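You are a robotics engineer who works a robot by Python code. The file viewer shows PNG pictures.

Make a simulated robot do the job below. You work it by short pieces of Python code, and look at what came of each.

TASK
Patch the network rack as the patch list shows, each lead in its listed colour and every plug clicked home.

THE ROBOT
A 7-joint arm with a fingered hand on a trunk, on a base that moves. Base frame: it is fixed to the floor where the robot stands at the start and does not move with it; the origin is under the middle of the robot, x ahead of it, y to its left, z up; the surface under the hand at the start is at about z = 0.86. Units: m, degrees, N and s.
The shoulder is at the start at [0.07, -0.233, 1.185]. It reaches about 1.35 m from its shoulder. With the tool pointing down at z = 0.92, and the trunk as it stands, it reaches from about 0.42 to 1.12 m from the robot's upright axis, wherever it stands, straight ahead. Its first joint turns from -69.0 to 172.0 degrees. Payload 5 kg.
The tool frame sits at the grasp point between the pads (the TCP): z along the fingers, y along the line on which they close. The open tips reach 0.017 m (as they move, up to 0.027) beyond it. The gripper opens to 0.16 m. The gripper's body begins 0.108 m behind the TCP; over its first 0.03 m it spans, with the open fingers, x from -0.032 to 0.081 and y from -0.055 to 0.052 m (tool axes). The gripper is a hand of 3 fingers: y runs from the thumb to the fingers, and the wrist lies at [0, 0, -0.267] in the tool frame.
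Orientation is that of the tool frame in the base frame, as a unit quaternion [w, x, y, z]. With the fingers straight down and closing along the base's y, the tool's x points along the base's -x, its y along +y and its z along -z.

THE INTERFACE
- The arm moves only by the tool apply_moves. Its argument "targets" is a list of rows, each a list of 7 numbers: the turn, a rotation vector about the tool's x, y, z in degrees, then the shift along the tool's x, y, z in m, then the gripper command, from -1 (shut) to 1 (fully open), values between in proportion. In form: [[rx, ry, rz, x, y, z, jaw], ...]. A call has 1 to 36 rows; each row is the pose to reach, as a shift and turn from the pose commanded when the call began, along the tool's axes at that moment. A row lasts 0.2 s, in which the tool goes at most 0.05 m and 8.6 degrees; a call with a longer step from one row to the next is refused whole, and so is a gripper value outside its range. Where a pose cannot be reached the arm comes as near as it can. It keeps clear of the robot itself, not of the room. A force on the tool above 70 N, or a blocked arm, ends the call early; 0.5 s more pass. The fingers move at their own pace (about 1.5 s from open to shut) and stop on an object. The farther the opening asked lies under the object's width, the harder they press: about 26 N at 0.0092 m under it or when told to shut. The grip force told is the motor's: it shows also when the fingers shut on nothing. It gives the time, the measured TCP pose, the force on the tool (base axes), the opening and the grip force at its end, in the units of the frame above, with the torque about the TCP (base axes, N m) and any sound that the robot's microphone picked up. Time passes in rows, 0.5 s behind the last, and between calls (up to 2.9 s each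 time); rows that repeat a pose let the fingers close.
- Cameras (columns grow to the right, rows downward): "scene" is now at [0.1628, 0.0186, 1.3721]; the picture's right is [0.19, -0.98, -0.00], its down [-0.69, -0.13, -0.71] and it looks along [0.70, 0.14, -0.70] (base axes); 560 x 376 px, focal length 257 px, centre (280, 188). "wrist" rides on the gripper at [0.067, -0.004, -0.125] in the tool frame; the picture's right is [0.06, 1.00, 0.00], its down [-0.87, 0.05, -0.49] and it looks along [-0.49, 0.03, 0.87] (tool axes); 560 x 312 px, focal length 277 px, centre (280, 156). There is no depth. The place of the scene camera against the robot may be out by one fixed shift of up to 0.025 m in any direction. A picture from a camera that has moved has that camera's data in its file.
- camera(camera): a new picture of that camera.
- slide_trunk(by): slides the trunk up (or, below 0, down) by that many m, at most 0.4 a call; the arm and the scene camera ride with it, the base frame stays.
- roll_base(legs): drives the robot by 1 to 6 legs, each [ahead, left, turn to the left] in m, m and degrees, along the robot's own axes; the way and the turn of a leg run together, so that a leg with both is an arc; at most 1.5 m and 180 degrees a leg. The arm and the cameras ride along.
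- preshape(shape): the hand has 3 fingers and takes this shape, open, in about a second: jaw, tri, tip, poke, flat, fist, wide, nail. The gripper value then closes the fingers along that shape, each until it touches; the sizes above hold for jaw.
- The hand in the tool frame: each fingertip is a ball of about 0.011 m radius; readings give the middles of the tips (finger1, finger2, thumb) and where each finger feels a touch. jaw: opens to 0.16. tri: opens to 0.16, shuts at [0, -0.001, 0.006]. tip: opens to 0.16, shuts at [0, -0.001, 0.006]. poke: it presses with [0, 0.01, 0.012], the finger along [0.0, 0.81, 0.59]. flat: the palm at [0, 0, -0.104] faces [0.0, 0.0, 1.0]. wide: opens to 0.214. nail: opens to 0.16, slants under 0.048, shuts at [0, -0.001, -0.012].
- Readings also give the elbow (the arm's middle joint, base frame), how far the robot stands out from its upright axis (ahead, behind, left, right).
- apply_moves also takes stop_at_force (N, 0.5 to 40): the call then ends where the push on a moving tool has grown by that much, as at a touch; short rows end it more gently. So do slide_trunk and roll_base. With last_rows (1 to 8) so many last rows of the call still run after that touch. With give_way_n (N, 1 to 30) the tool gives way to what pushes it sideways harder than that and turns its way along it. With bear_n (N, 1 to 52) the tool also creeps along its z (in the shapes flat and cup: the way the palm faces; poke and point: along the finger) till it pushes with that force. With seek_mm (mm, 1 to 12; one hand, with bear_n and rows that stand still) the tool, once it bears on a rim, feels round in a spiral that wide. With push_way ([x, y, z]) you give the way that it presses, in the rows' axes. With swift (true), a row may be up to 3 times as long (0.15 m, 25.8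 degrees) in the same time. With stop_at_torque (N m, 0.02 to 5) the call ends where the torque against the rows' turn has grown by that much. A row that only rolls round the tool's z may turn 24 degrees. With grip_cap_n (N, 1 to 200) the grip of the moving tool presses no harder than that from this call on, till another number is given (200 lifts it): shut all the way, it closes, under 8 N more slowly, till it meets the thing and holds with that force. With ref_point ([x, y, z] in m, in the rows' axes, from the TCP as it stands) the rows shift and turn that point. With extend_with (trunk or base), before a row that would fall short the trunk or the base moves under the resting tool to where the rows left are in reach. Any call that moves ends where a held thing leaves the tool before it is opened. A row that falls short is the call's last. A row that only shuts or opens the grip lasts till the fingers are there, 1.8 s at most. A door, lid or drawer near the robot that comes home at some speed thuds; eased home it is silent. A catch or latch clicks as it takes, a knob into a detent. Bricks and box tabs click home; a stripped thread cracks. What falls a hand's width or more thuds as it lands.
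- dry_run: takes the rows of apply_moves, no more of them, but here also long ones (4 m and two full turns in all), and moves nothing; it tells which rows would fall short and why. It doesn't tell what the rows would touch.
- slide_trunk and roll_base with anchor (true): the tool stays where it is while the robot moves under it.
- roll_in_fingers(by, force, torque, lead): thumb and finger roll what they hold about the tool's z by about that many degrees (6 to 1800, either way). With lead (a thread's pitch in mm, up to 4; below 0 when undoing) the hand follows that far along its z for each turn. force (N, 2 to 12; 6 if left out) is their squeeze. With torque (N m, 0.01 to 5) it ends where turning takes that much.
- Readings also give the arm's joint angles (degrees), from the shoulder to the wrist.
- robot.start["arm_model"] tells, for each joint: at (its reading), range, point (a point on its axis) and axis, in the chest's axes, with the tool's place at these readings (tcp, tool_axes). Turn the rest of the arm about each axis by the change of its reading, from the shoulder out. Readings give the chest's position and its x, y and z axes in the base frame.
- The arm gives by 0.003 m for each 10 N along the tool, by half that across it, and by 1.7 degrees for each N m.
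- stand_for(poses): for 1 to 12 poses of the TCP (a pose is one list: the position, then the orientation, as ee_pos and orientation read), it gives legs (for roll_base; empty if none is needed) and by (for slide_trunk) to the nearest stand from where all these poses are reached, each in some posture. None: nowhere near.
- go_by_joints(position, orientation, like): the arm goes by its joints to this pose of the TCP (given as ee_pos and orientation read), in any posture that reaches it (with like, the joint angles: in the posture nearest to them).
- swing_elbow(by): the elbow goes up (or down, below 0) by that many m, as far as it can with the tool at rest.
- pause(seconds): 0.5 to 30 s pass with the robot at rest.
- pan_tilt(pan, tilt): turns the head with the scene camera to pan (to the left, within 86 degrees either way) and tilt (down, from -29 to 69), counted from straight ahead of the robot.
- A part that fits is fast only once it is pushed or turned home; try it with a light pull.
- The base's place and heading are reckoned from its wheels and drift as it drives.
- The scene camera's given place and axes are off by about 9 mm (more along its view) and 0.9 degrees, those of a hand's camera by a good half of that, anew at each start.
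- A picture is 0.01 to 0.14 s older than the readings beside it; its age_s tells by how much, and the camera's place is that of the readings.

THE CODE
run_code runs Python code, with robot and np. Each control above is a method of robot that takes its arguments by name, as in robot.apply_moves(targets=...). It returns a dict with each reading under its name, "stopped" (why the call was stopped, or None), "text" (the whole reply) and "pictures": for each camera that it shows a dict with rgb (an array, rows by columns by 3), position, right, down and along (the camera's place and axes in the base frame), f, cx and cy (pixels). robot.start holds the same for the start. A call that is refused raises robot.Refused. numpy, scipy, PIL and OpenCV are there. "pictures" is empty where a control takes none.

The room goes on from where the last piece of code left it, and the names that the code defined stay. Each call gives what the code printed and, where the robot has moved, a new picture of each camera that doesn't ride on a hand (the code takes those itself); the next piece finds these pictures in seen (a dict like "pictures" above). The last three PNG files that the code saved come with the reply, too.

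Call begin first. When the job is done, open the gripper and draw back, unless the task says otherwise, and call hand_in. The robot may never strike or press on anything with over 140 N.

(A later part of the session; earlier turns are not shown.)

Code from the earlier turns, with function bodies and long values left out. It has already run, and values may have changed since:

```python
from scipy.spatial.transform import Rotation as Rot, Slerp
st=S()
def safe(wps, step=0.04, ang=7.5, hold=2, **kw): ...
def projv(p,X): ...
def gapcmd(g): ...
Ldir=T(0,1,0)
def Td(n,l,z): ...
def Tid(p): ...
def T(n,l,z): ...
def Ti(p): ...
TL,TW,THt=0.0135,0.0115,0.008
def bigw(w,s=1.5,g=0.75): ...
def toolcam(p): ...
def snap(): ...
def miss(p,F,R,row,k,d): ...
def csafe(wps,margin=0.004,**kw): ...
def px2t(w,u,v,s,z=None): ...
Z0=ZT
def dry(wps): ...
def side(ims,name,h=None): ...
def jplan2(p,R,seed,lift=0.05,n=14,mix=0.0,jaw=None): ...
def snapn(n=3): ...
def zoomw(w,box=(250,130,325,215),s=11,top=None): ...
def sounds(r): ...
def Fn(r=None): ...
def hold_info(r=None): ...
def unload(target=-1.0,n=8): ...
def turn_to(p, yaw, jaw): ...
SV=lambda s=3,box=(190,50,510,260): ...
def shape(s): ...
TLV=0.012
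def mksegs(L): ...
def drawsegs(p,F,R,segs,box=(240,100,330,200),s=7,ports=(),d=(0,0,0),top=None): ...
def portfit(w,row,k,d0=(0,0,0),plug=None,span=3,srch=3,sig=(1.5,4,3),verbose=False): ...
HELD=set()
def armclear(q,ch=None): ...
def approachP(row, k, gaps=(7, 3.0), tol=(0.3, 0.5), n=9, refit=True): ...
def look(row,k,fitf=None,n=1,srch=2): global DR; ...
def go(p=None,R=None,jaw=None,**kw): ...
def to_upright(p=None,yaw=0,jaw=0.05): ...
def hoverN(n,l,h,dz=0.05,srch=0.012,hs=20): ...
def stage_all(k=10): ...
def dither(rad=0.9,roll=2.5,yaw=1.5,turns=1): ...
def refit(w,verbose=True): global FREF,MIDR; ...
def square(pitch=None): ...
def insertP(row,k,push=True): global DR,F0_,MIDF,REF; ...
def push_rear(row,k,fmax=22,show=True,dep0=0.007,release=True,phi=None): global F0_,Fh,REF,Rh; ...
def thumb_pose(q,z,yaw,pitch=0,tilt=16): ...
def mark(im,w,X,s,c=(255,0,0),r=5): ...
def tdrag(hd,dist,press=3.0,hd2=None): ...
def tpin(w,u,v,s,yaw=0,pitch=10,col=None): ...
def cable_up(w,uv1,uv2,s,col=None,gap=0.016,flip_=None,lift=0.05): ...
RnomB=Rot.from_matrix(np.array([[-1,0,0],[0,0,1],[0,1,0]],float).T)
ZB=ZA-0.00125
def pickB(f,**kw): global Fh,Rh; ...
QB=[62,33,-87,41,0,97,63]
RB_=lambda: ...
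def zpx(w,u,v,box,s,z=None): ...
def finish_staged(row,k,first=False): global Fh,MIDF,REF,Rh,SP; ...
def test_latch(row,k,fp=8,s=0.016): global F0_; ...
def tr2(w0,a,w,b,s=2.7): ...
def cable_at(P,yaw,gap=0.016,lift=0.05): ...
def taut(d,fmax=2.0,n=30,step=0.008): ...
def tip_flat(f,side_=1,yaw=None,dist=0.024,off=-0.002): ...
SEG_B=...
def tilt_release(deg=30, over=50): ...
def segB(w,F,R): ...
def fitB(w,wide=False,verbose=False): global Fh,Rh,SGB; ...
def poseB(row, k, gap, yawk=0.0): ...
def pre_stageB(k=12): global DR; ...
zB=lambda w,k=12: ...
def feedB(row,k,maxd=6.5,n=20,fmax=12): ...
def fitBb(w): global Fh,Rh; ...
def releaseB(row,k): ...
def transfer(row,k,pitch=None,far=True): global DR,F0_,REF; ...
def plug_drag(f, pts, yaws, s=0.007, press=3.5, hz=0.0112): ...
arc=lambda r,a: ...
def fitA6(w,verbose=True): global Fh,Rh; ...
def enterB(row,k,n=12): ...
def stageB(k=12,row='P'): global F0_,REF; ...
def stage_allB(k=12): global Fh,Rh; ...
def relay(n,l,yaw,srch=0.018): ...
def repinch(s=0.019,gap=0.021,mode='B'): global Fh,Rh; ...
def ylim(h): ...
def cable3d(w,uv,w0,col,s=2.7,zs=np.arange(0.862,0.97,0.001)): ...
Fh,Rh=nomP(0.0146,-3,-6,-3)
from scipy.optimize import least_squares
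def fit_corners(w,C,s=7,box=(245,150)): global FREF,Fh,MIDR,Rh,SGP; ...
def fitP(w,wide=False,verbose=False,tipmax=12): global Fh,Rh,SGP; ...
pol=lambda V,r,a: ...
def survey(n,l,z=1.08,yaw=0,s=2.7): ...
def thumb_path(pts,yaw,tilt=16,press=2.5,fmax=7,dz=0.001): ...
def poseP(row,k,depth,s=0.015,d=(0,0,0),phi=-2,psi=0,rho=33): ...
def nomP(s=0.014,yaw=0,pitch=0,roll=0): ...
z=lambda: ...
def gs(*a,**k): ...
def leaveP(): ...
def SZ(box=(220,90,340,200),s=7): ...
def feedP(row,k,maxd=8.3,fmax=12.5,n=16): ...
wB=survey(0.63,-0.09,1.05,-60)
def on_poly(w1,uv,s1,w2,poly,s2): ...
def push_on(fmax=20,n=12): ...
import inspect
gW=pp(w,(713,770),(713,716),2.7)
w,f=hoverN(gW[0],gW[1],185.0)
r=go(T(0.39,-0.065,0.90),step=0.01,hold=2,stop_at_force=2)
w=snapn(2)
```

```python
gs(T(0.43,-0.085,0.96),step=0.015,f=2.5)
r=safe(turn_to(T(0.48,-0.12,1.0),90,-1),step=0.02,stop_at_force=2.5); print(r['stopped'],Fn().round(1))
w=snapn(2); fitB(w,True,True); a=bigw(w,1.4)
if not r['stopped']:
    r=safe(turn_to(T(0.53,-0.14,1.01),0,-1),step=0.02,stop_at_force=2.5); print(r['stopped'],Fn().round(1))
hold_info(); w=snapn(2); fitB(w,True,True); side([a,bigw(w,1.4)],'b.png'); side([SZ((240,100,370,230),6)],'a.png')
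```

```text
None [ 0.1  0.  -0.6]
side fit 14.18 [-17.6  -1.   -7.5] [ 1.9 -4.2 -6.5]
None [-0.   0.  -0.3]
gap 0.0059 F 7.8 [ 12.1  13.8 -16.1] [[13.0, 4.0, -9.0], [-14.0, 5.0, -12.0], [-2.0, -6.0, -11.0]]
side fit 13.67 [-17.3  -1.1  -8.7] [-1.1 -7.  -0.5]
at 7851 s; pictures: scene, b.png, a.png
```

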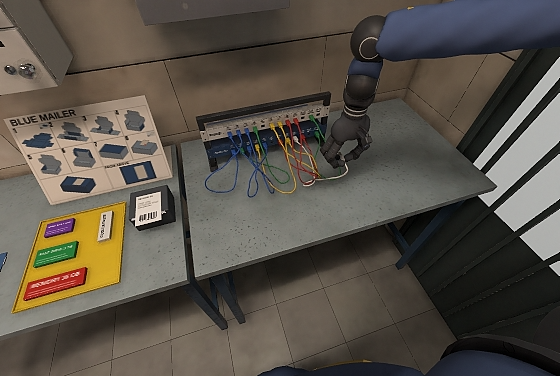

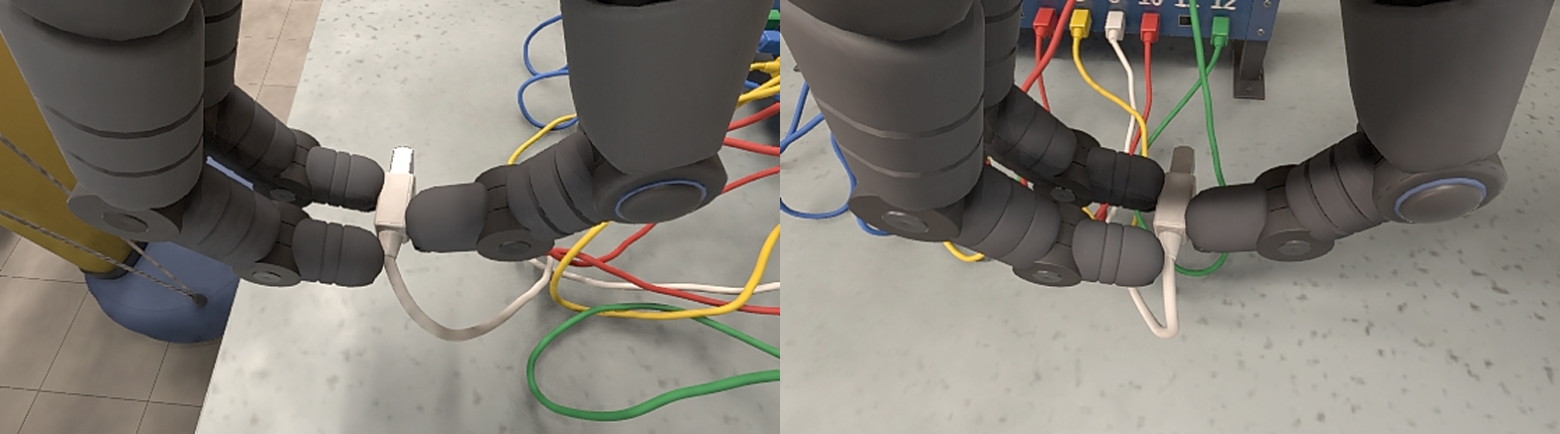

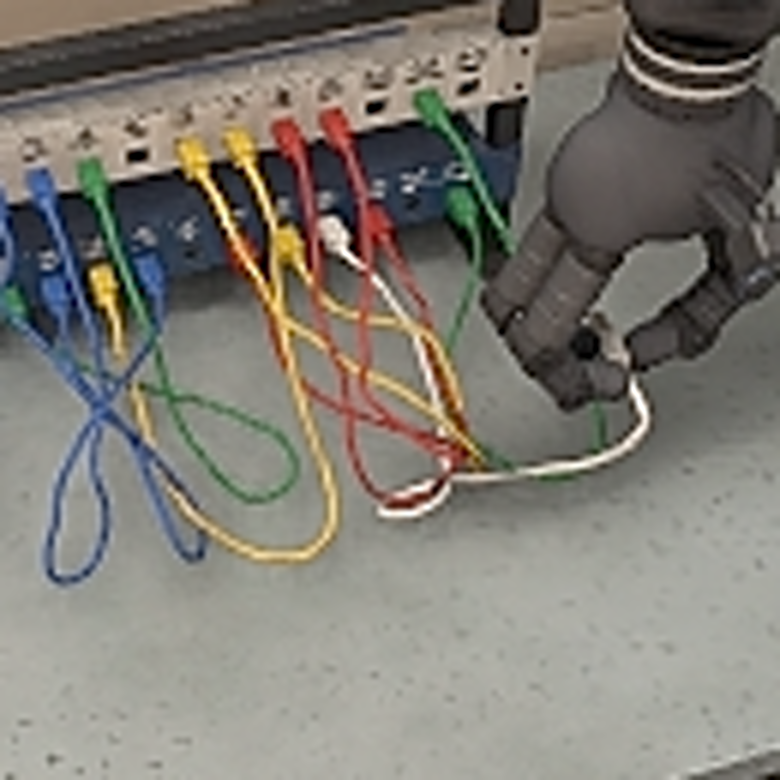

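```python
gs(T(0.60,-0.17,1.02),step=0.015,f=2.5); print(Fn().round(1))
gs(T(0.66,-0.19,1.02),step=0.012,f=2.5,hold=2); print(Fn().round(1))
hold_info(); w=snapn(2); fitB(w,True,True); side([bigw(w,1.4),SZ((240,100,370,230),5)],'a.png')
DR=np.array([0.001,-0.001,0.001]); p,Rt=poseB('P',12,0.07); print(Ti(p), Tid(Rt.apply([0,0,1])).round(2),Tid(Rt.apply([0,1,0])).round(2))
```

```text
[-0.1  0.4  0.1]
[ 0.4  0.1 -0.2]
gap 0.0059 F 7.7 [ 12.1  13.8 -16.1] [[13.0, 4.0, -9.0], [-14.0, 5.0, -13.0], [-2.0, -6.0, -11.0]]
side fit 12.95 [-17.9  -1.2  -8.3] [-2.1 -7.6 -3. ]
[ 0.6815 -0.1589  1.0126] [-0.01  1.    0.05] [-0.13 -0.05  0.99]
at 7857 s; pictures: scene, a.png
```

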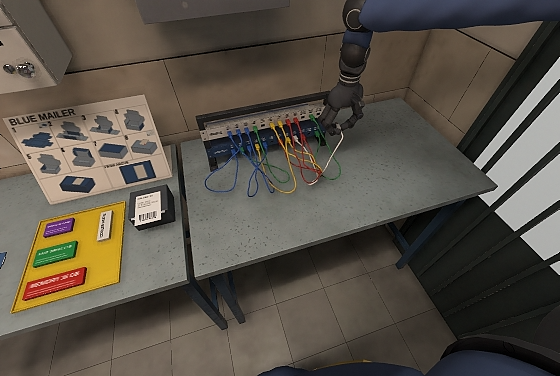

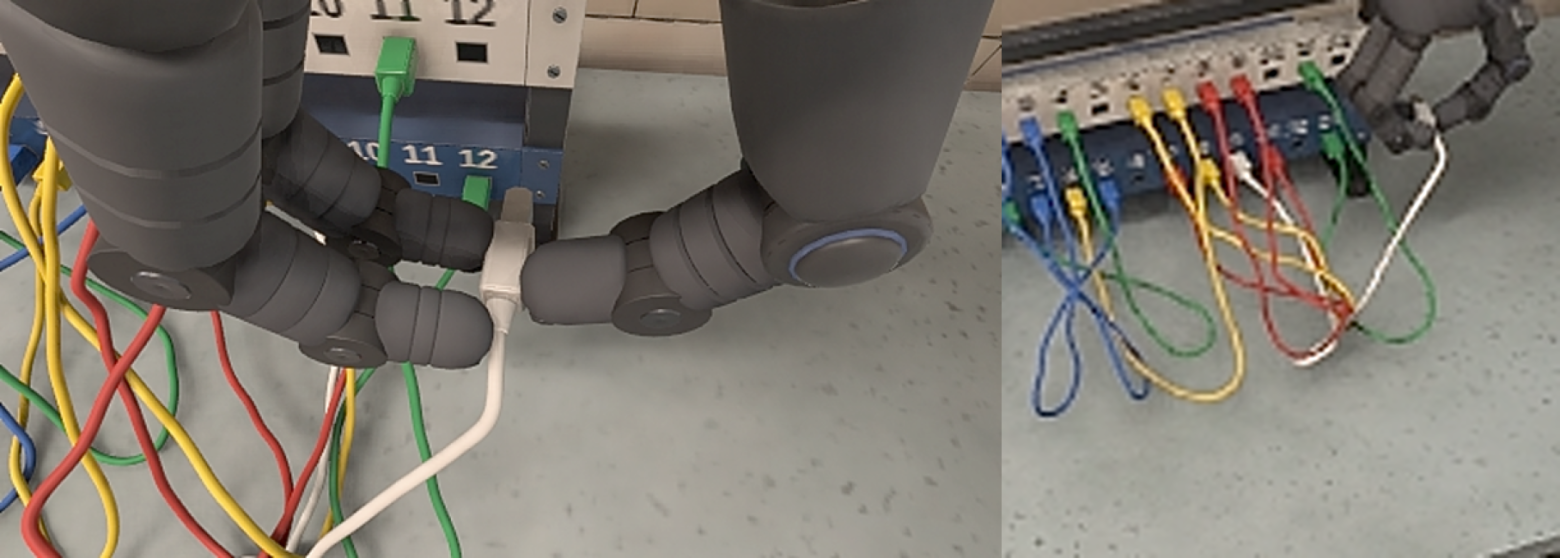

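```python
r=go(T(0.69,-0.26,1.02),step=0.01,stop_at_force=1.8,hold=2); print(r['stopped'],Fn().round(1),Ti(st.p))
a=SZ((240,100,370,230),5)
gs(T(0.66,-0.19,1.02),step=0.012,f=2.5,hold=2); print(Fn().round(1))
hold_info(); w=snapn(2); fitB(w,True,True); side([a,SZ((240,100,370,230),5)],'b.png'); side([bigw(w,2)],'a.png')
```

```text
None [ 0.2 -0.4 -0.4] [ 0.69 -0.26  1.02]
[-0.2 -0.1 -0.4]
gap 0.0059 F 8.4 [ 12.1  13.8 -16.1] [[12.0, 4.0, -10.0], [-14.0, 5.0, -12.0], [-2.0, -6.0, -11.0]]
side fit 12.51 [-17.9  -1.2  -8.3] [-2.3 -7.8 -2.8]
at 7868 s; pictures: scene, b.png, a.png
```

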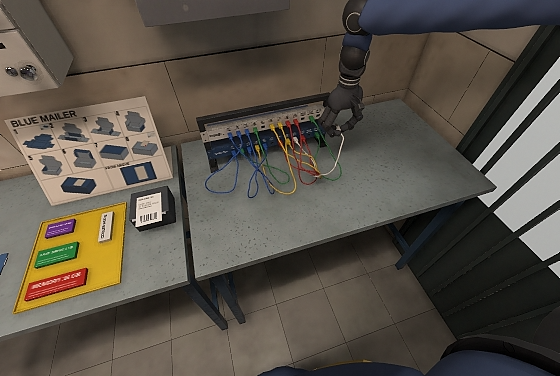

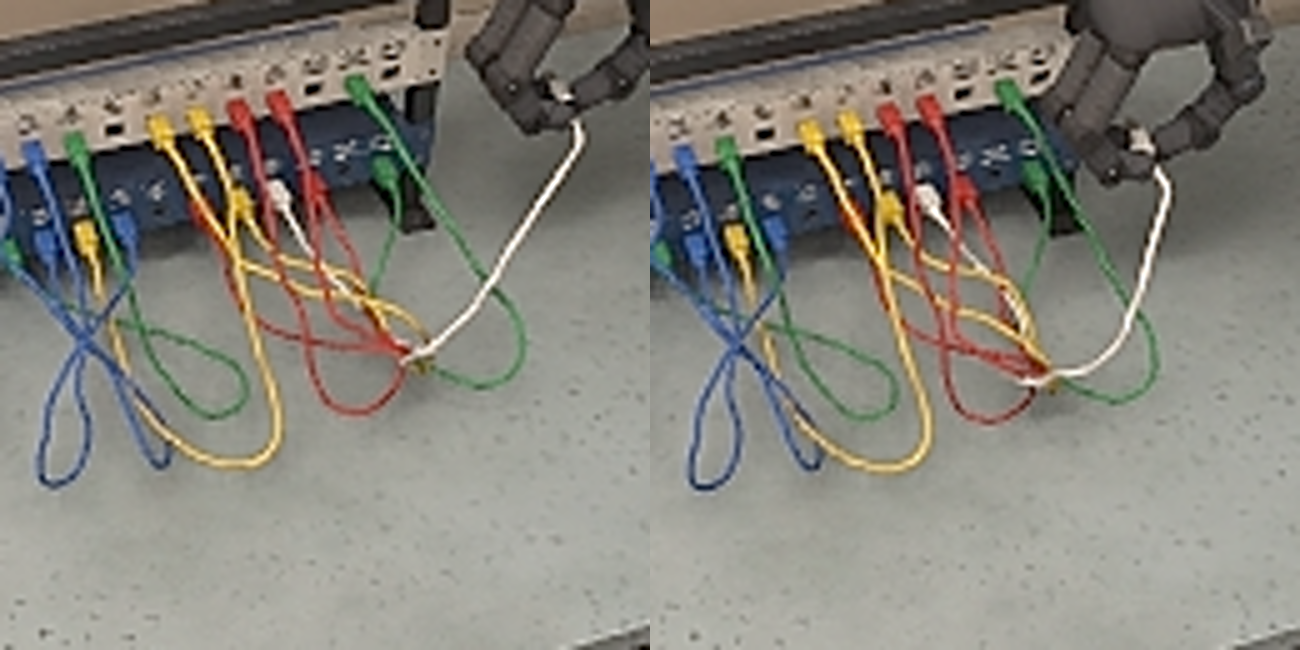

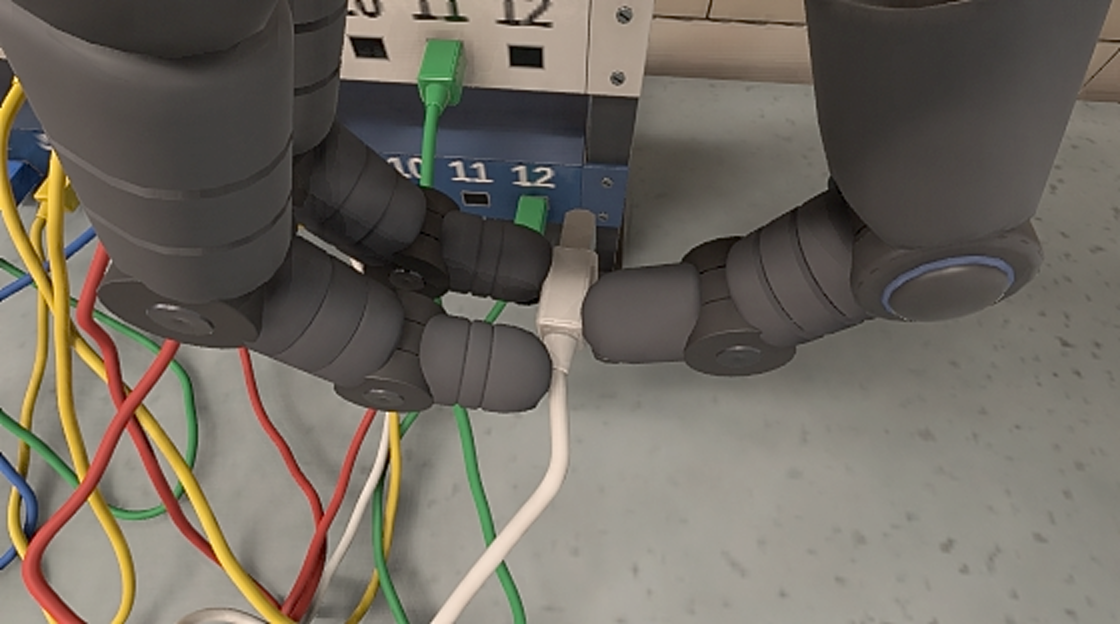

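```python
DR=np.array([0.001,-0.001,0.001]); p,Rt=poseB('P',12,0.075); p=p-Ldir*0.015
wp=jplan2(p,Rt,QB,lift=0.0,jaw=None,mix=0.0); t=dry(wp); print(t[:200]); print(np.round([Ti(x[0]) for x in wp],3)[::2])
assert t.startswith('every')
r=csafe(wp,step=0.025,margin=0.004,hold=3,stop_at_force=4); print(r['stopped'],Fn().round(1),Ti(st.r['elbow']).round(2),'%.3f'%armclear(st.r['joint angles'])); hold_info()
w=snapn(2); fitB(w,True,True); side([bigw(w,1.5),SV(3.0)],'a.png')
```

```text
every row is in reach
fingertips at the last pose, as now bent (base frame): [[0.646, 0.002, 1.021], [0.673, 0.013, 1.026], [0.664, 0.009, 0.996]]
[[ 0.661 -0.189  1.019]
 [ 0.664 -0.187  1.018]
 [ 0.666 -0.184  1.017]
 [ 0.668 -0.182  1.016]
 [ 0.671 -0.18   1.015]
 [ 0.673 -0.177  1.014]
 [ 0.675 -0.175  1.013]]
None [-0.2 -0.   0. ] [ 0.24 -0.41  1.28] 0.095
gap 0.0052 F 7.9 [ 10.5  13.8 -16.1] [[13.0, 4.0, -8.0], [-14.0, 5.0, -12.0], [-2.0, -6.0, -10.0]]
side fit 12.50 [-17.1  -2.   -9.4] [ -9.7  -6.9 -12.6]
at 7878 s; pictures: scene, a.png
```

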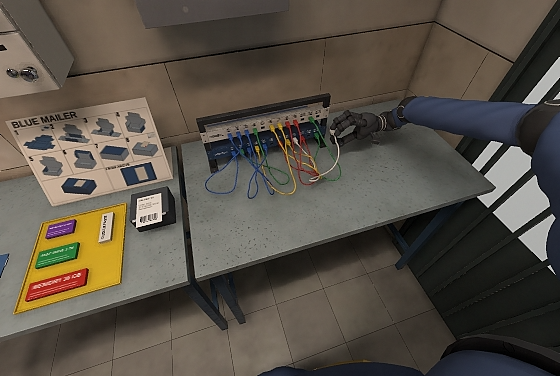

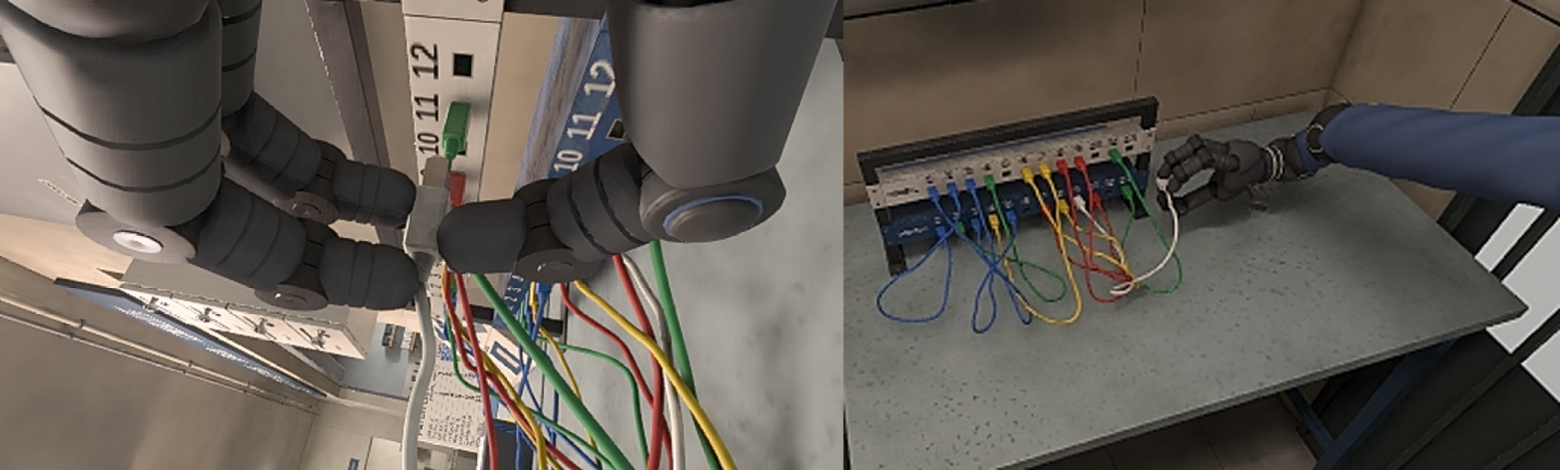

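```python
w=snapn(3)
side([zoomw(w,(245,90,330,215),6),drawsegs(w,Fh,Rh,SEG_B,box=(245,90,330,215),s=6,top=200)],'a.png')
```

```text
at 7878 s; pictures: a.png
```

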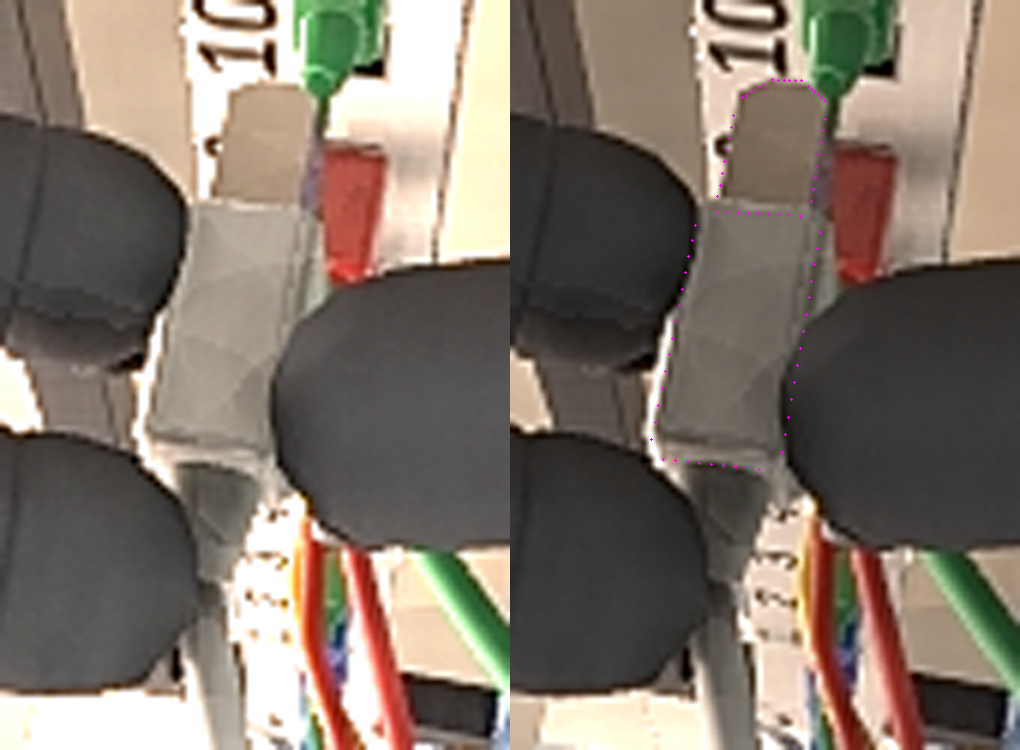

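```python
print(TL,TLV,ZB); print(np.round(np.array([s[:2] for s in SEG_B],dtype=float)*1000,1).tolist() if True else '')
print(RnomB.as_matrix().round(2))
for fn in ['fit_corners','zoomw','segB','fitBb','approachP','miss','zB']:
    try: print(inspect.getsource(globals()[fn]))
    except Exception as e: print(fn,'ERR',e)
wB=snapn(4)
side([zoomw(wB,(255,95,315,200),9,230)],'a.png')
```

```text
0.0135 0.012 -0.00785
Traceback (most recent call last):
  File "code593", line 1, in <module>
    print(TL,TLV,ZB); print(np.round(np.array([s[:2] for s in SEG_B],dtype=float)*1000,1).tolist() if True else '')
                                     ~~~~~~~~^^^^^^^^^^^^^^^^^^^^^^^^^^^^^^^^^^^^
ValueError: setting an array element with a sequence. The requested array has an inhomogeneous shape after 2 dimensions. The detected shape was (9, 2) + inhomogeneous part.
at 7878 s; pictures: none, as the robot has not moved
```

```python
for s in SEG_B: print([np.round(np.array(x,dtype=float)*1000,1).tolist() if not np.isscalar(x) else x for x in s][:2][0][:2] if False else str(s)[:200].replace('\n',' '))
print(RnomB.as_matrix().round(2))
wB=snapn(4)
side([zoomw(wB,(255,95,315,200),9,230)],'a.png')
```

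```text
(array([[ 0.0015, -0.0057,  0.0041],        [ 0.0026, -0.0057,  0.0041],        [ 0.0038, -0.0057,  0.0041],        [ 0.0049, -0.0057,  0.0041],        [ 0.0061, -0.0057,  0.0041],        [ 0.0072, -0
(array([[ 0.0015, -0.0057, -0.0041],        [ 0.0026, -0.0057, -0.0041],        [ 0.0038, -0.0057, -0.0041],        [ 0.0049, -0.0057, -0.0041],        [ 0.0061, -0.0057, -0.0041],        [ 0.0072, -0
(array([[ 0.0133, -0.0056, -0.0013],        [ 0.0133, -0.0056, -0.0008],        [ 0.0133, -0.0056, -0.0003],        [ 0.0133, -0.0056,  0.0003],        [ 0.0133, -0.0056,  0.0008],        [ 0.0133, -0
(array([[-0.0003, -0.0065, -0.0036],        [-0.0003, -0.0065, -0.0027],        [-0.0003, -0.0065, -0.0018],        [-0.0003, -0.0065, -0.0009],        [-0.0003, -0.0065,  0.    ],        [-0.0003, -0
(array([[-0.0227, -0.0065, -0.004 ],        [-0.0227, -0.0065, -0.003 ],        [-0.0227, -0.0065, -0.002 ],        [-0.0227, -0.0065, -0.001 ],        [-0.0227, -0.0065,  0.    ],        [-0.0227, -0
(array([[-0.021 , -0.0062,  0.0054],        [-0.0195, -0.0062,  0.0054],        [-0.018 , -0.0062,  0.0054],        [-0.0165, -0.0062,  0.0054],        [-0.015 , -0.0062,  0.0054],        [-0.0135, -0
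(array([[-0.021 , -0.0062, -0.0054],        [-0.0195, -0.0062, -0.0054],        [-0.018 , -0.0062, -0.0054],        [-0.0165, -0.0062, -0.0054],        [-0.015 , -0.0062, -0.0054],        [-0.0135, -0
(array([[ 0.0114, -0.0056,  0.0037],        [ 0.0117, -0.0056,  0.0034],        [ 0.012 , -0.0056,  0.003 ],        [ 0.0122, -0.0056,  0.0027],        [ 0.0125, -0.0056,  0.0023],        [ 0.0128, -0
(array([[ 0.0114, -0.0056, -0.0037],        [ 0.0117, -0.0056, -0.0034],        [ 0.012 , -0.0056, -0.003 ],        [ 0.0122, -0.0056, -0.0027],        [ 0.0125, -0.0056, -0.0023],        [ 0.0128, -0
[[-1.  0.  0.]
 [ 0.  0.  1.]
 [ 0.  1.  0.]]
at 7878 s; pictures: a.png
```

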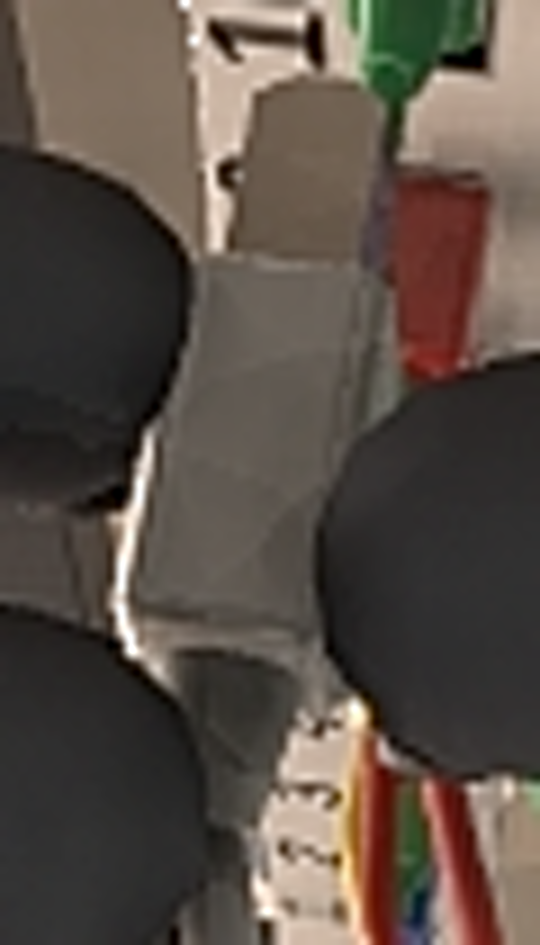

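```python
def fit_lines(w,Ls,s,box,F0,R0,sig=(3,1,3,15,15,15)):
    q=toolcam(w); pose=lambda v:(F0+v[:3]/1000,R0*Rot.from_euler('ZYX',v[3:],degrees=True))
    def res(v):
        F,R=pose(v); o=[]
        for a,b,px in Ls:
            A,B=projv(q,F+R.apply(np.array([a,b])/1000)); t=(B-A)/np.linalg.norm(B-A); U=np.array([560,312])-(np.array(px,float)/s+box); o+=list((U-A)@[-t[1],t[0]])
        return np.r_[o,v/np.array(sig)*0.5]
    r=least_squares(res,np.zeros(6)); F,R=pose(r.x); print('res',r.fun[:-6].round(1)); print((F*1000).round(1),(RnomB.inv()*R).as_euler('ZYX',degrees=True).round(1)*[1,-1,1]); return F,R
Ls=[((0,-5.7,4.1),(10,-5.7,4.1),[(230,240),(252,105)]),((0,-5.7,-4.1),(10,-5.7,-4.1),[(361,250),(383,120)]),((13.3,-5.6,-1),(13.3,-5.6,1),[(315,75)]),
((-0.3,-6.5,-4),(-0.3,-6.5,4),[(215,255),(360,264)]),((-22.7,-6.5,-4),(-22.7,-6.5,4),[(140,615),(300,640)]),((-21,-6.2,5.4),(-1,-6.2,5.4),[(194,270),(118,585)]),((-21,-6.2,-5.4),(-1,-6.2,-5.4),[(378,285),(355,425)]),
((0,5.7,-4.1),(10,5.7,-4.1),[(396,200),(390,260)]),((-21,6.3,-5.3),(-1,6.3,-5.3),[(403,330),(398,385)])]
F1,R1=fit_lines(wB,Ls,9,(255,95),np.array([-0.0175,-0.001,-0.008]),RnomB)
ex=mksegs([((-21,6.3,-5.3),(-1.5,6.3,-5.3),14,0.6),((4,5.6,-4.1),(10,5.6,-4.1),7,0.4)])
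side([drawsegs(wB,F1,R1,SEG_B+ex,box=(255,95,315,200),s=8,top=200)],'a.png')
```

```text
res [ 0.9  0.2 -0.3 -0.5 -0.3  0.1  0.6  0.1 -0.5  0.4 -0.6 -0.1  0.1 -0.8 -0.3  0.2  0.7]
[-18.   -1.5  -8.9] [-5.8 -7.  -6.7]
at 7878 s; pictures: a.png
```

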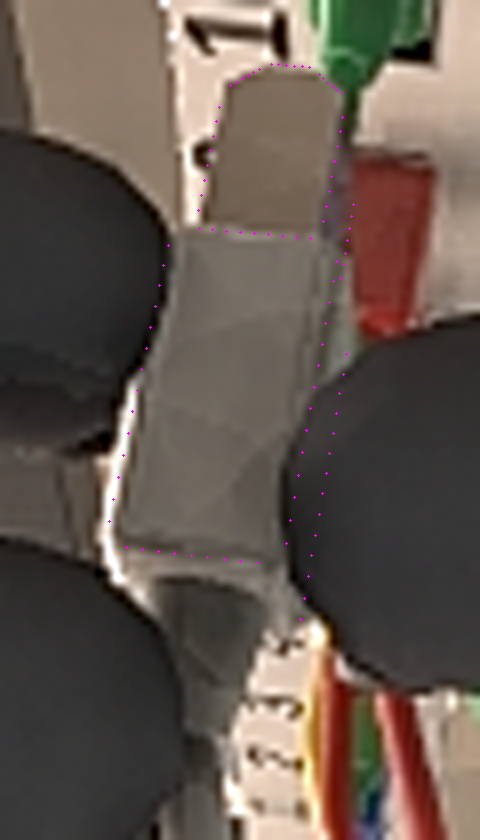

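```python
Fh,Rh=F1,R1; SGB=SEG_B+ex
p,Rt=poseB('P',12,0.028); print(Ti(p),Tid(Rt.apply([0,0,1])).round(2),Tid(Rt.apply([0,1,0])).round(2))
r=csafe([(p-Ldir*0.008,Rt,-1)],step=0.012,hold=3,stop_at_force=3); print(r['stopped'],Fn().round(1)); w=snapn(3)
DR,q_=portfit(w,'P',12,DR,(Fh,Rh),srch=8,sig=(4,6,6),span=4); print(DR*1000,q_,miss(w,Fh,Rh,'P',12,DR))
side([drawsegs(w,Fh,Rh,SGB,box=(235,20,345,200),s=4,top=200,ports=[('P',12),('P',10)],d=DR),zoomw(w,(255,95,315,200),7,230)],'a.png')
```

```text
[ 0.7233 -0.1581  1.0134] [-0.03  0.99  0.1 ] [-0.13 -0.11  0.99]
None [-0.2  0.  -0.2]
[ 1.2196 -1.4577  1.9576] (np.float64(1.3577895324692402), np.float64(28.082553029060364)) (array([0.0268, 0.0087, 0.002 ]), array([-4.0125,  0.1232, -0.0788]))
at 7881 s; pictures: scene, a.png
```

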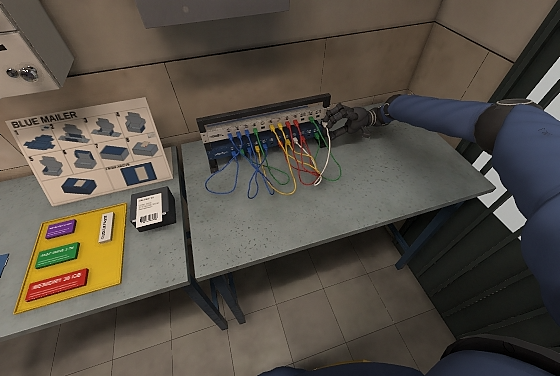

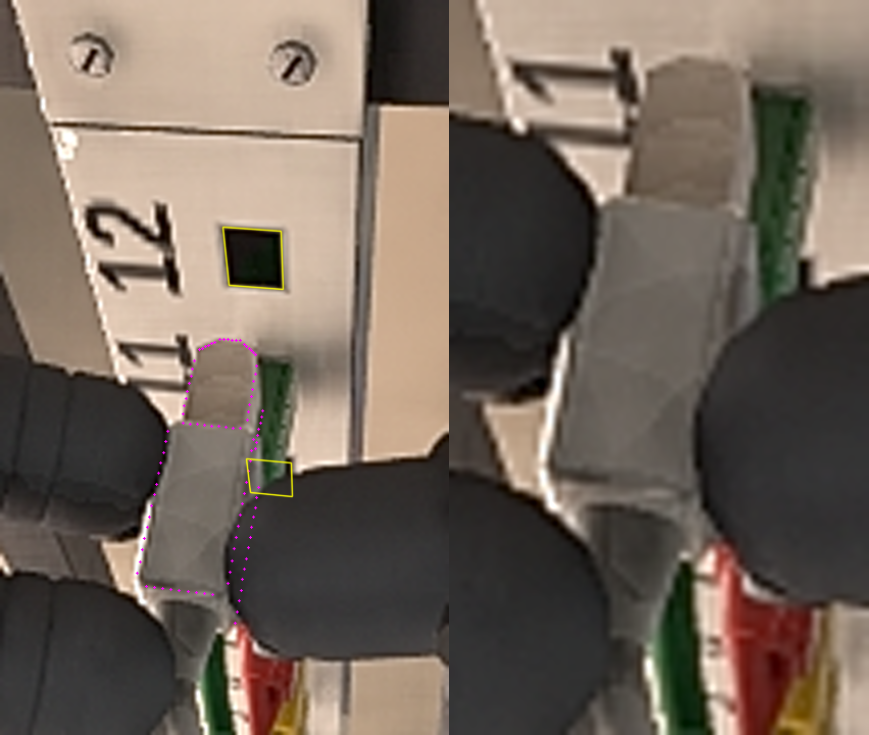

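```python
row,k='P',12; REF=None; ims=[]; F0_=Fn(); p,Rt=poseB(row,k,0.016); gs(p-Ldir*0.016,Rt,step=0.01,hold=3,f=3); look(row,k,None,srch=3)
approachP(row,k,gaps=(8,),tol=(1,1),n=3,refit=False); w,e=approachP(row,k,gaps=(2.5,),tol=(0.4,0.5),refit=False); F0_=Fn(); ims.append(zB(snapn(2),k))
w,e,f=enterB(row,k); w=snapn(2); ims.append(zB(w,k)); ims.append(zoomw(w,(255,80,325,190),6,230)); side(ims,'a.png'); print(e,f)
```

```text
approach 15.6(-2.1,-1.8) 10.0(-1.9,0.6) 7.9(-0.5,-0.1) [-4.   0.  -0.1]
approach 7.7(-0.5,-0.1) 1.8(0.9,-0.2) 2.0(0.9,-0.1) 2.1(0.9,-0.1) 3.4(-1.0,-0.1) 3.4(-0.9,-0.1) 2.0(0.0,-0.6) 2.6(0.3,-0.4) [-4.   0.  -0.1]
enter -2.2(-0.4,-0.1)F[0.1, -0.2, -0.1] -0.6(0.6,-0.6)F[0.5, -0.0, -0.2] -0.6(-0.1,-0.0)F[0.4, -0.6, -0.1] -0.2(-1.0,-0.4)F[-0.4, -1.6, 0.6]
[ 0.1502 -0.7848 -0.4074] [-0.3898 -1.5634  0.59  ]
at 7899 s; pictures: scene, a.png
```

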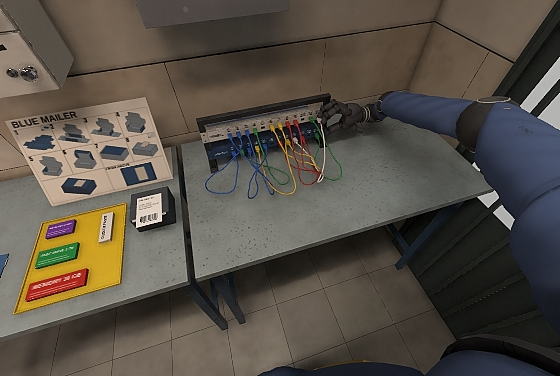

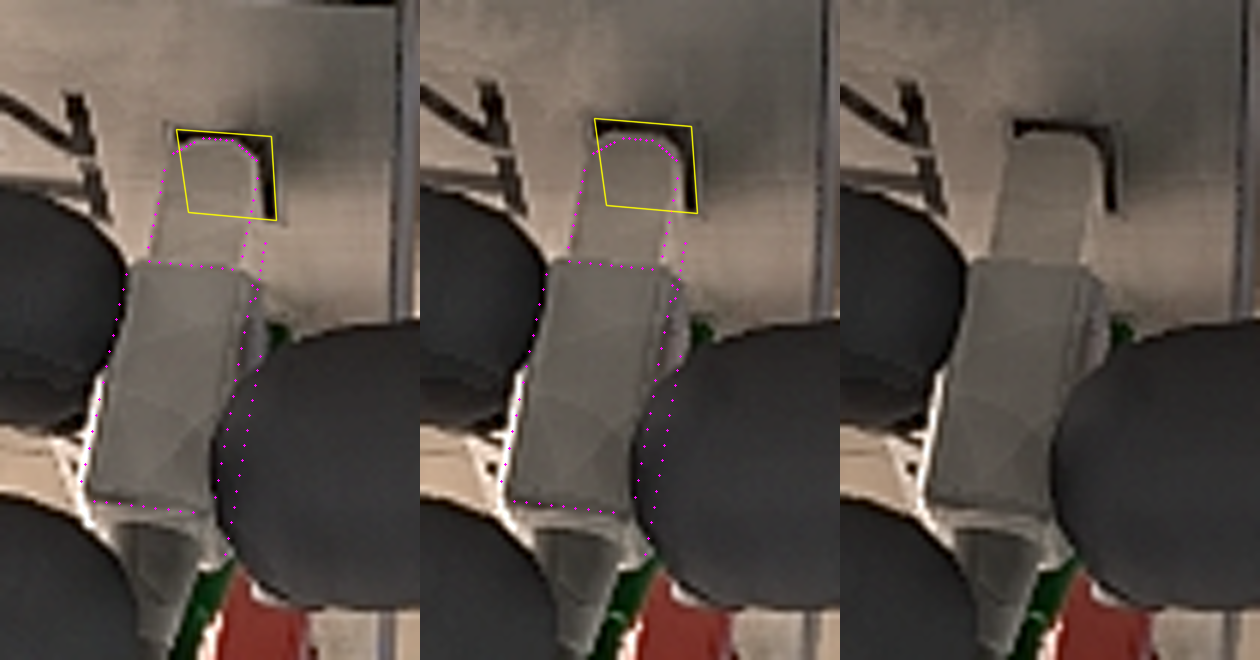

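```python
w,dep,res=feedB('P',12); hold_info(); w=snapn(3); side([zB(w,12),zoomw(w,(255,80,325,190),7,200)],'a.png'); print(dep,res,(Fn()-F0_).round(1))
```

```text
weak fit [0.05 1.51] 0.46
0.6(0.3,-1.3)F[-1.1, -1.5, -0.9] 3.1(1.1,-0.5)F[-2.3, -0.7, -0.9] 4.1(2.7,0.2)F[-2.6, -0.7, 0.1] 6.6(2.7,0.2)F[-2.7, -0.7, -0.6] deep
gap 0.0052 F 8.3 [ 11.4  13.8 -16.1] [[12.0, 4.0, -4.0], [-14.0, 5.0, -12.0], [-4.0, -7.0, -8.0]]
6.602469737028544 deep [-2.7 -0.7 -0.6]
at 7902 s; pictures: scene, b.png, a.png
```

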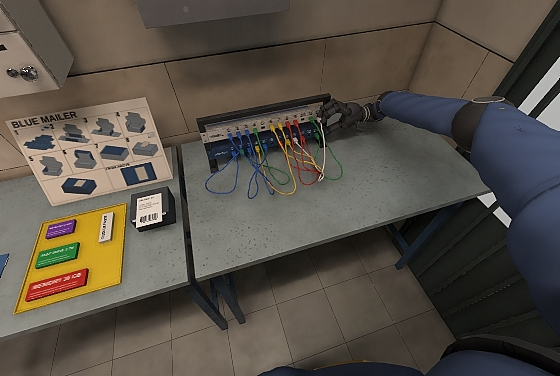

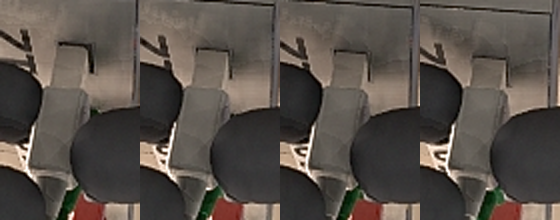

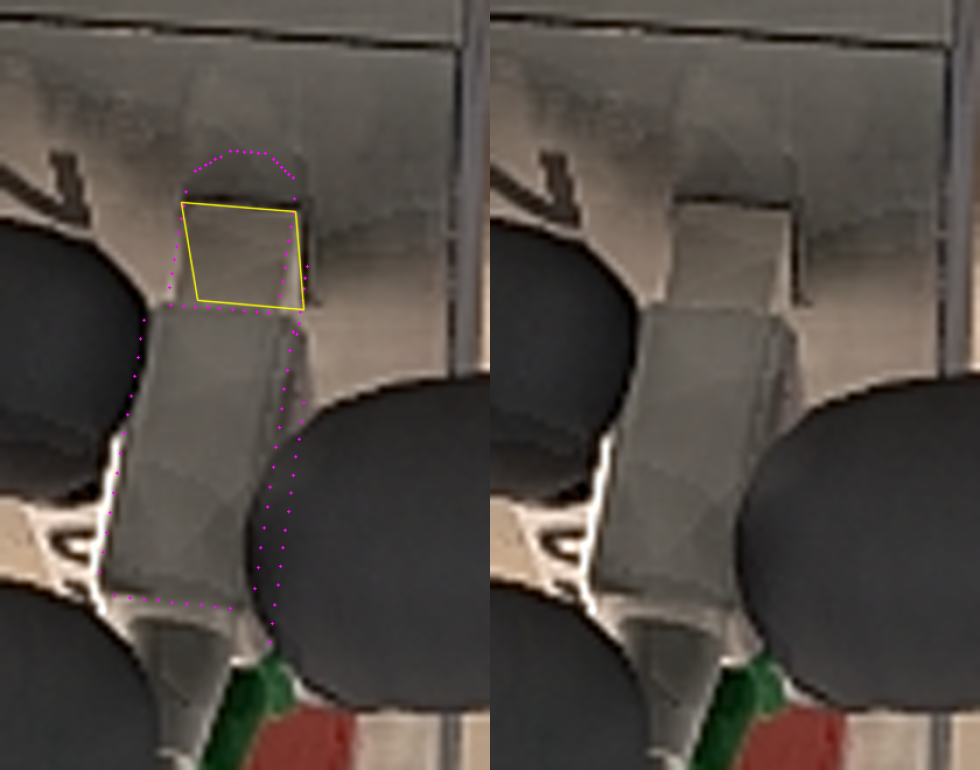

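```python
ims=[]
for i in range(5):
    f=Fn()-F0_; sd=np.clip(np.where(abs(f[1:])>0.7,f[1:],0)*0.25,-0.5,0.5)
    r=go(st.p+Td(1.1,*sd)/1000,hold=2); f=Fn()-F0_; w=snapn(2); ims.append(zoomw(w,(255,90,325,190),4.5,170)); print(f.round(1),sounds(r))
    if f[0]<-8: break
hold_info(); side(ims,'a.png')
```

```text
[-3.5 -1.  -1.1] []
[-5.6 -0.2 -0.6] []
[-7.3 -1.4 -0.7] []
[-7.3 -1.9 -0.4] []
[-8.3 -0.3 -1.7] []
gap 0.0049 F 8.1 [ 11.4  13.8 -16.1] [[12.0, 4.0, -6.0], [-15.0, 5.0, -12.0], [-3.0, -7.0, -8.0]]
at 7906 s; pictures: scene, a.png
```

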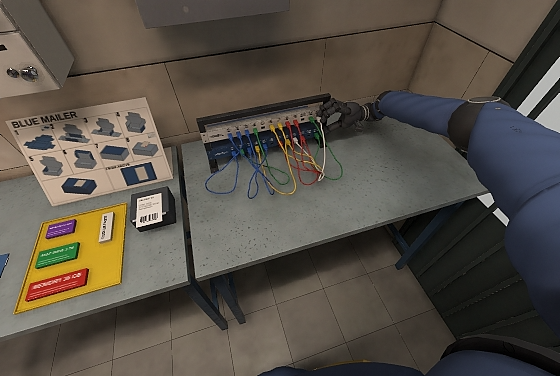

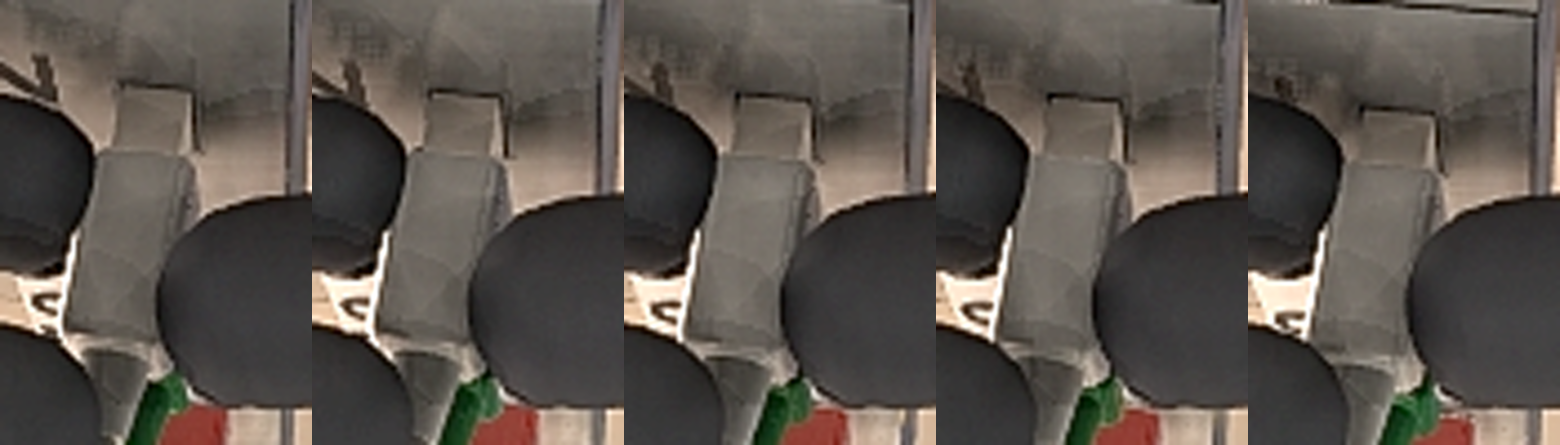

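```python
ims=[]; go(jaw=-1,hold=2,grip_cap_n=12)
for i in range(4):
    dither(rad=0.6,roll=2.5 if i%2 else -3.0,yaw=0.8); f=Fn()-F0_; sd=np.clip(np.where(abs(f[1:])>1.0,f[1:],0)*0.25,-0.5,0.5)
    r=go(st.p+Td(0.7 if f[0]>-9 else 0,*sd)/1000,hold=2); f2=Fn()-F0_; w=snapn(2); ims.append(zoomw(w,(255,90,325,190),4.5,170)); print(f.round(1),f2.round(1),sounds(r))
    if f2[0]<-11: break
hold_info(); side(ims,'a.png')
```

```text
[-6.7 -0.3 -1.4] [-9.5 -0.2 -0.4] []
[-7.1 -1.3  0.5] [-10.    0.    0.2] []
[-10.6   0.9  -0.8] [-10.3   1.2   1. ] []
[-8.6 -0.7  0.4] [-12.9   0.5  -1.2] []
gap 0.004 F 12.4 [ 10.5  13.8 -15.4] [[12.0, 5.0, -6.0], [-18.0, 8.0, -12.0], [-3.0, -6.0, -8.0]]
at 7918 s; pictures: scene, a.png
```

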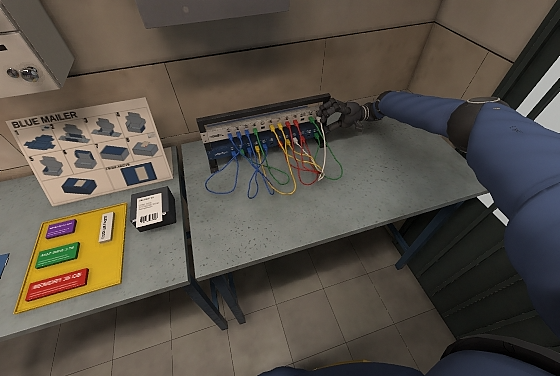

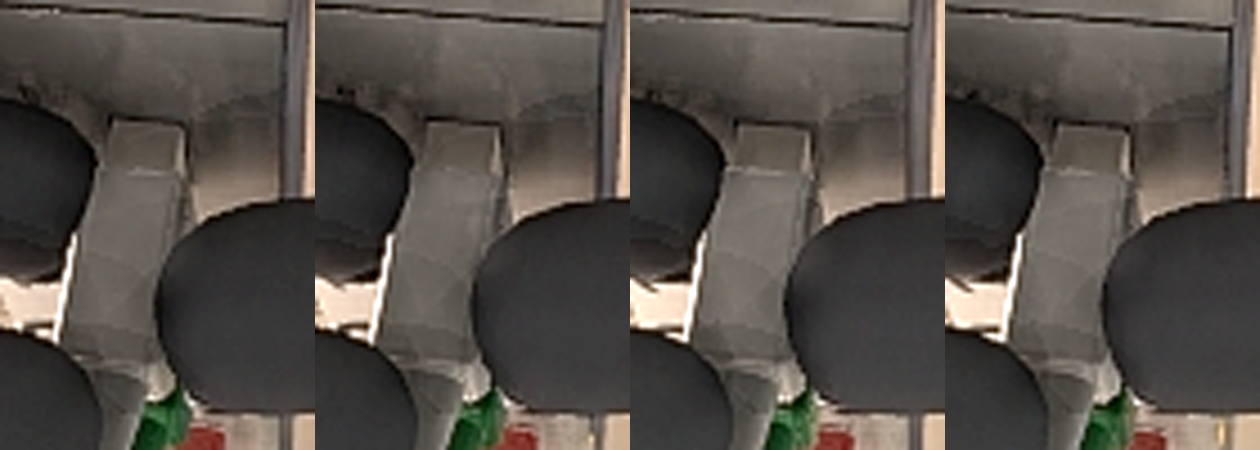

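```python
unload(); f=Fn()-F0_; print(f.round(1)); go(st.p+Td(0,*np.clip(f[1:]*0.3,-1,1)/1000),hold=2); a=zoomw(snapn(2),(245,80,335,200),4.5,170)
go(jaw=gapcmd(0.014),hold=5); b=zoomw(snapn(2),(245,80,335,200),4.5,170)
go(jaw=gapcmd(0.022),hold=4); c=zoomw(snapn(2),(245,80,335,200),4.5,170); side([a,b,c],'a.png'); print((Fn()-F0_).round(1))
```

```text
[-1.2 -0.4 -1. ]
[-3.9  0.3  1. ]
at 7923 s; pictures: scene, a.png
```

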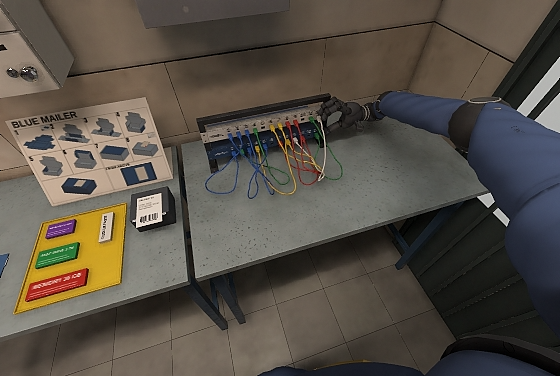

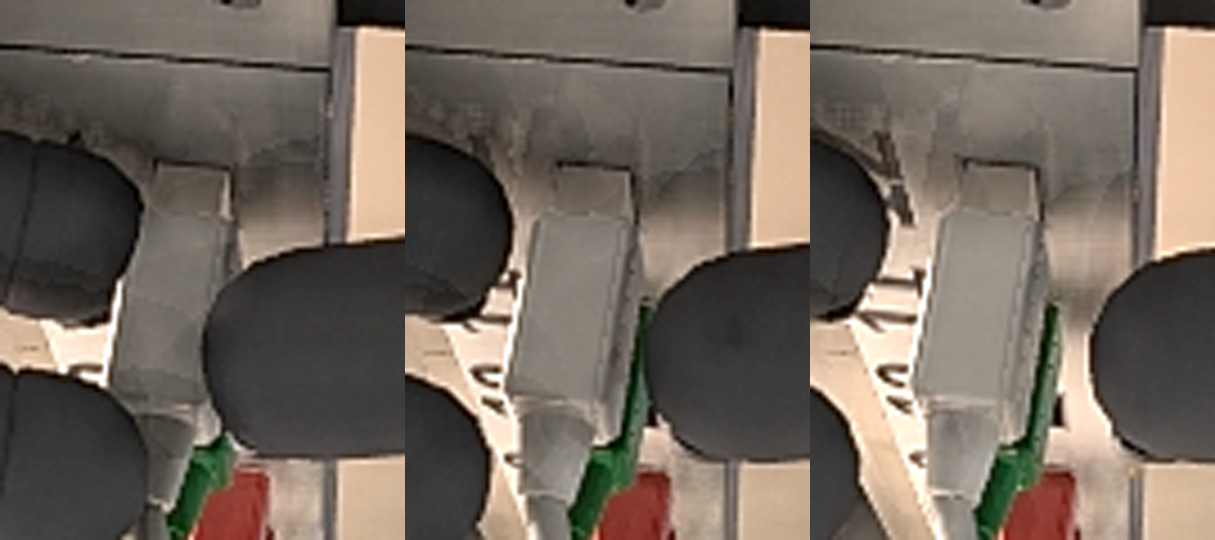

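```python
go(st.p+Td(-0.003,0,0),hold=1); gs(st.p+Td(-0.002,-0.035,0),step=0.01,hold=1); w=snap(); a=zoomw(w,(235,110,345,260),4,170)
gs(st.p+Td(-0.06,-0.035,0.02),hold=1); gs(st.p+Td(-0.04,0.0,0.07),hold=1); HELD.add(('P',12)); to_upright(T(0.60,-0.17,1.13)); shape('jaw'); go(jaw=gapcmd(0.045),hold=2)
w2=snapn(2); side([a,bigw(w2,2)],'a.png')
```

```text
at 7944 s; pictures: scene, a.png
```

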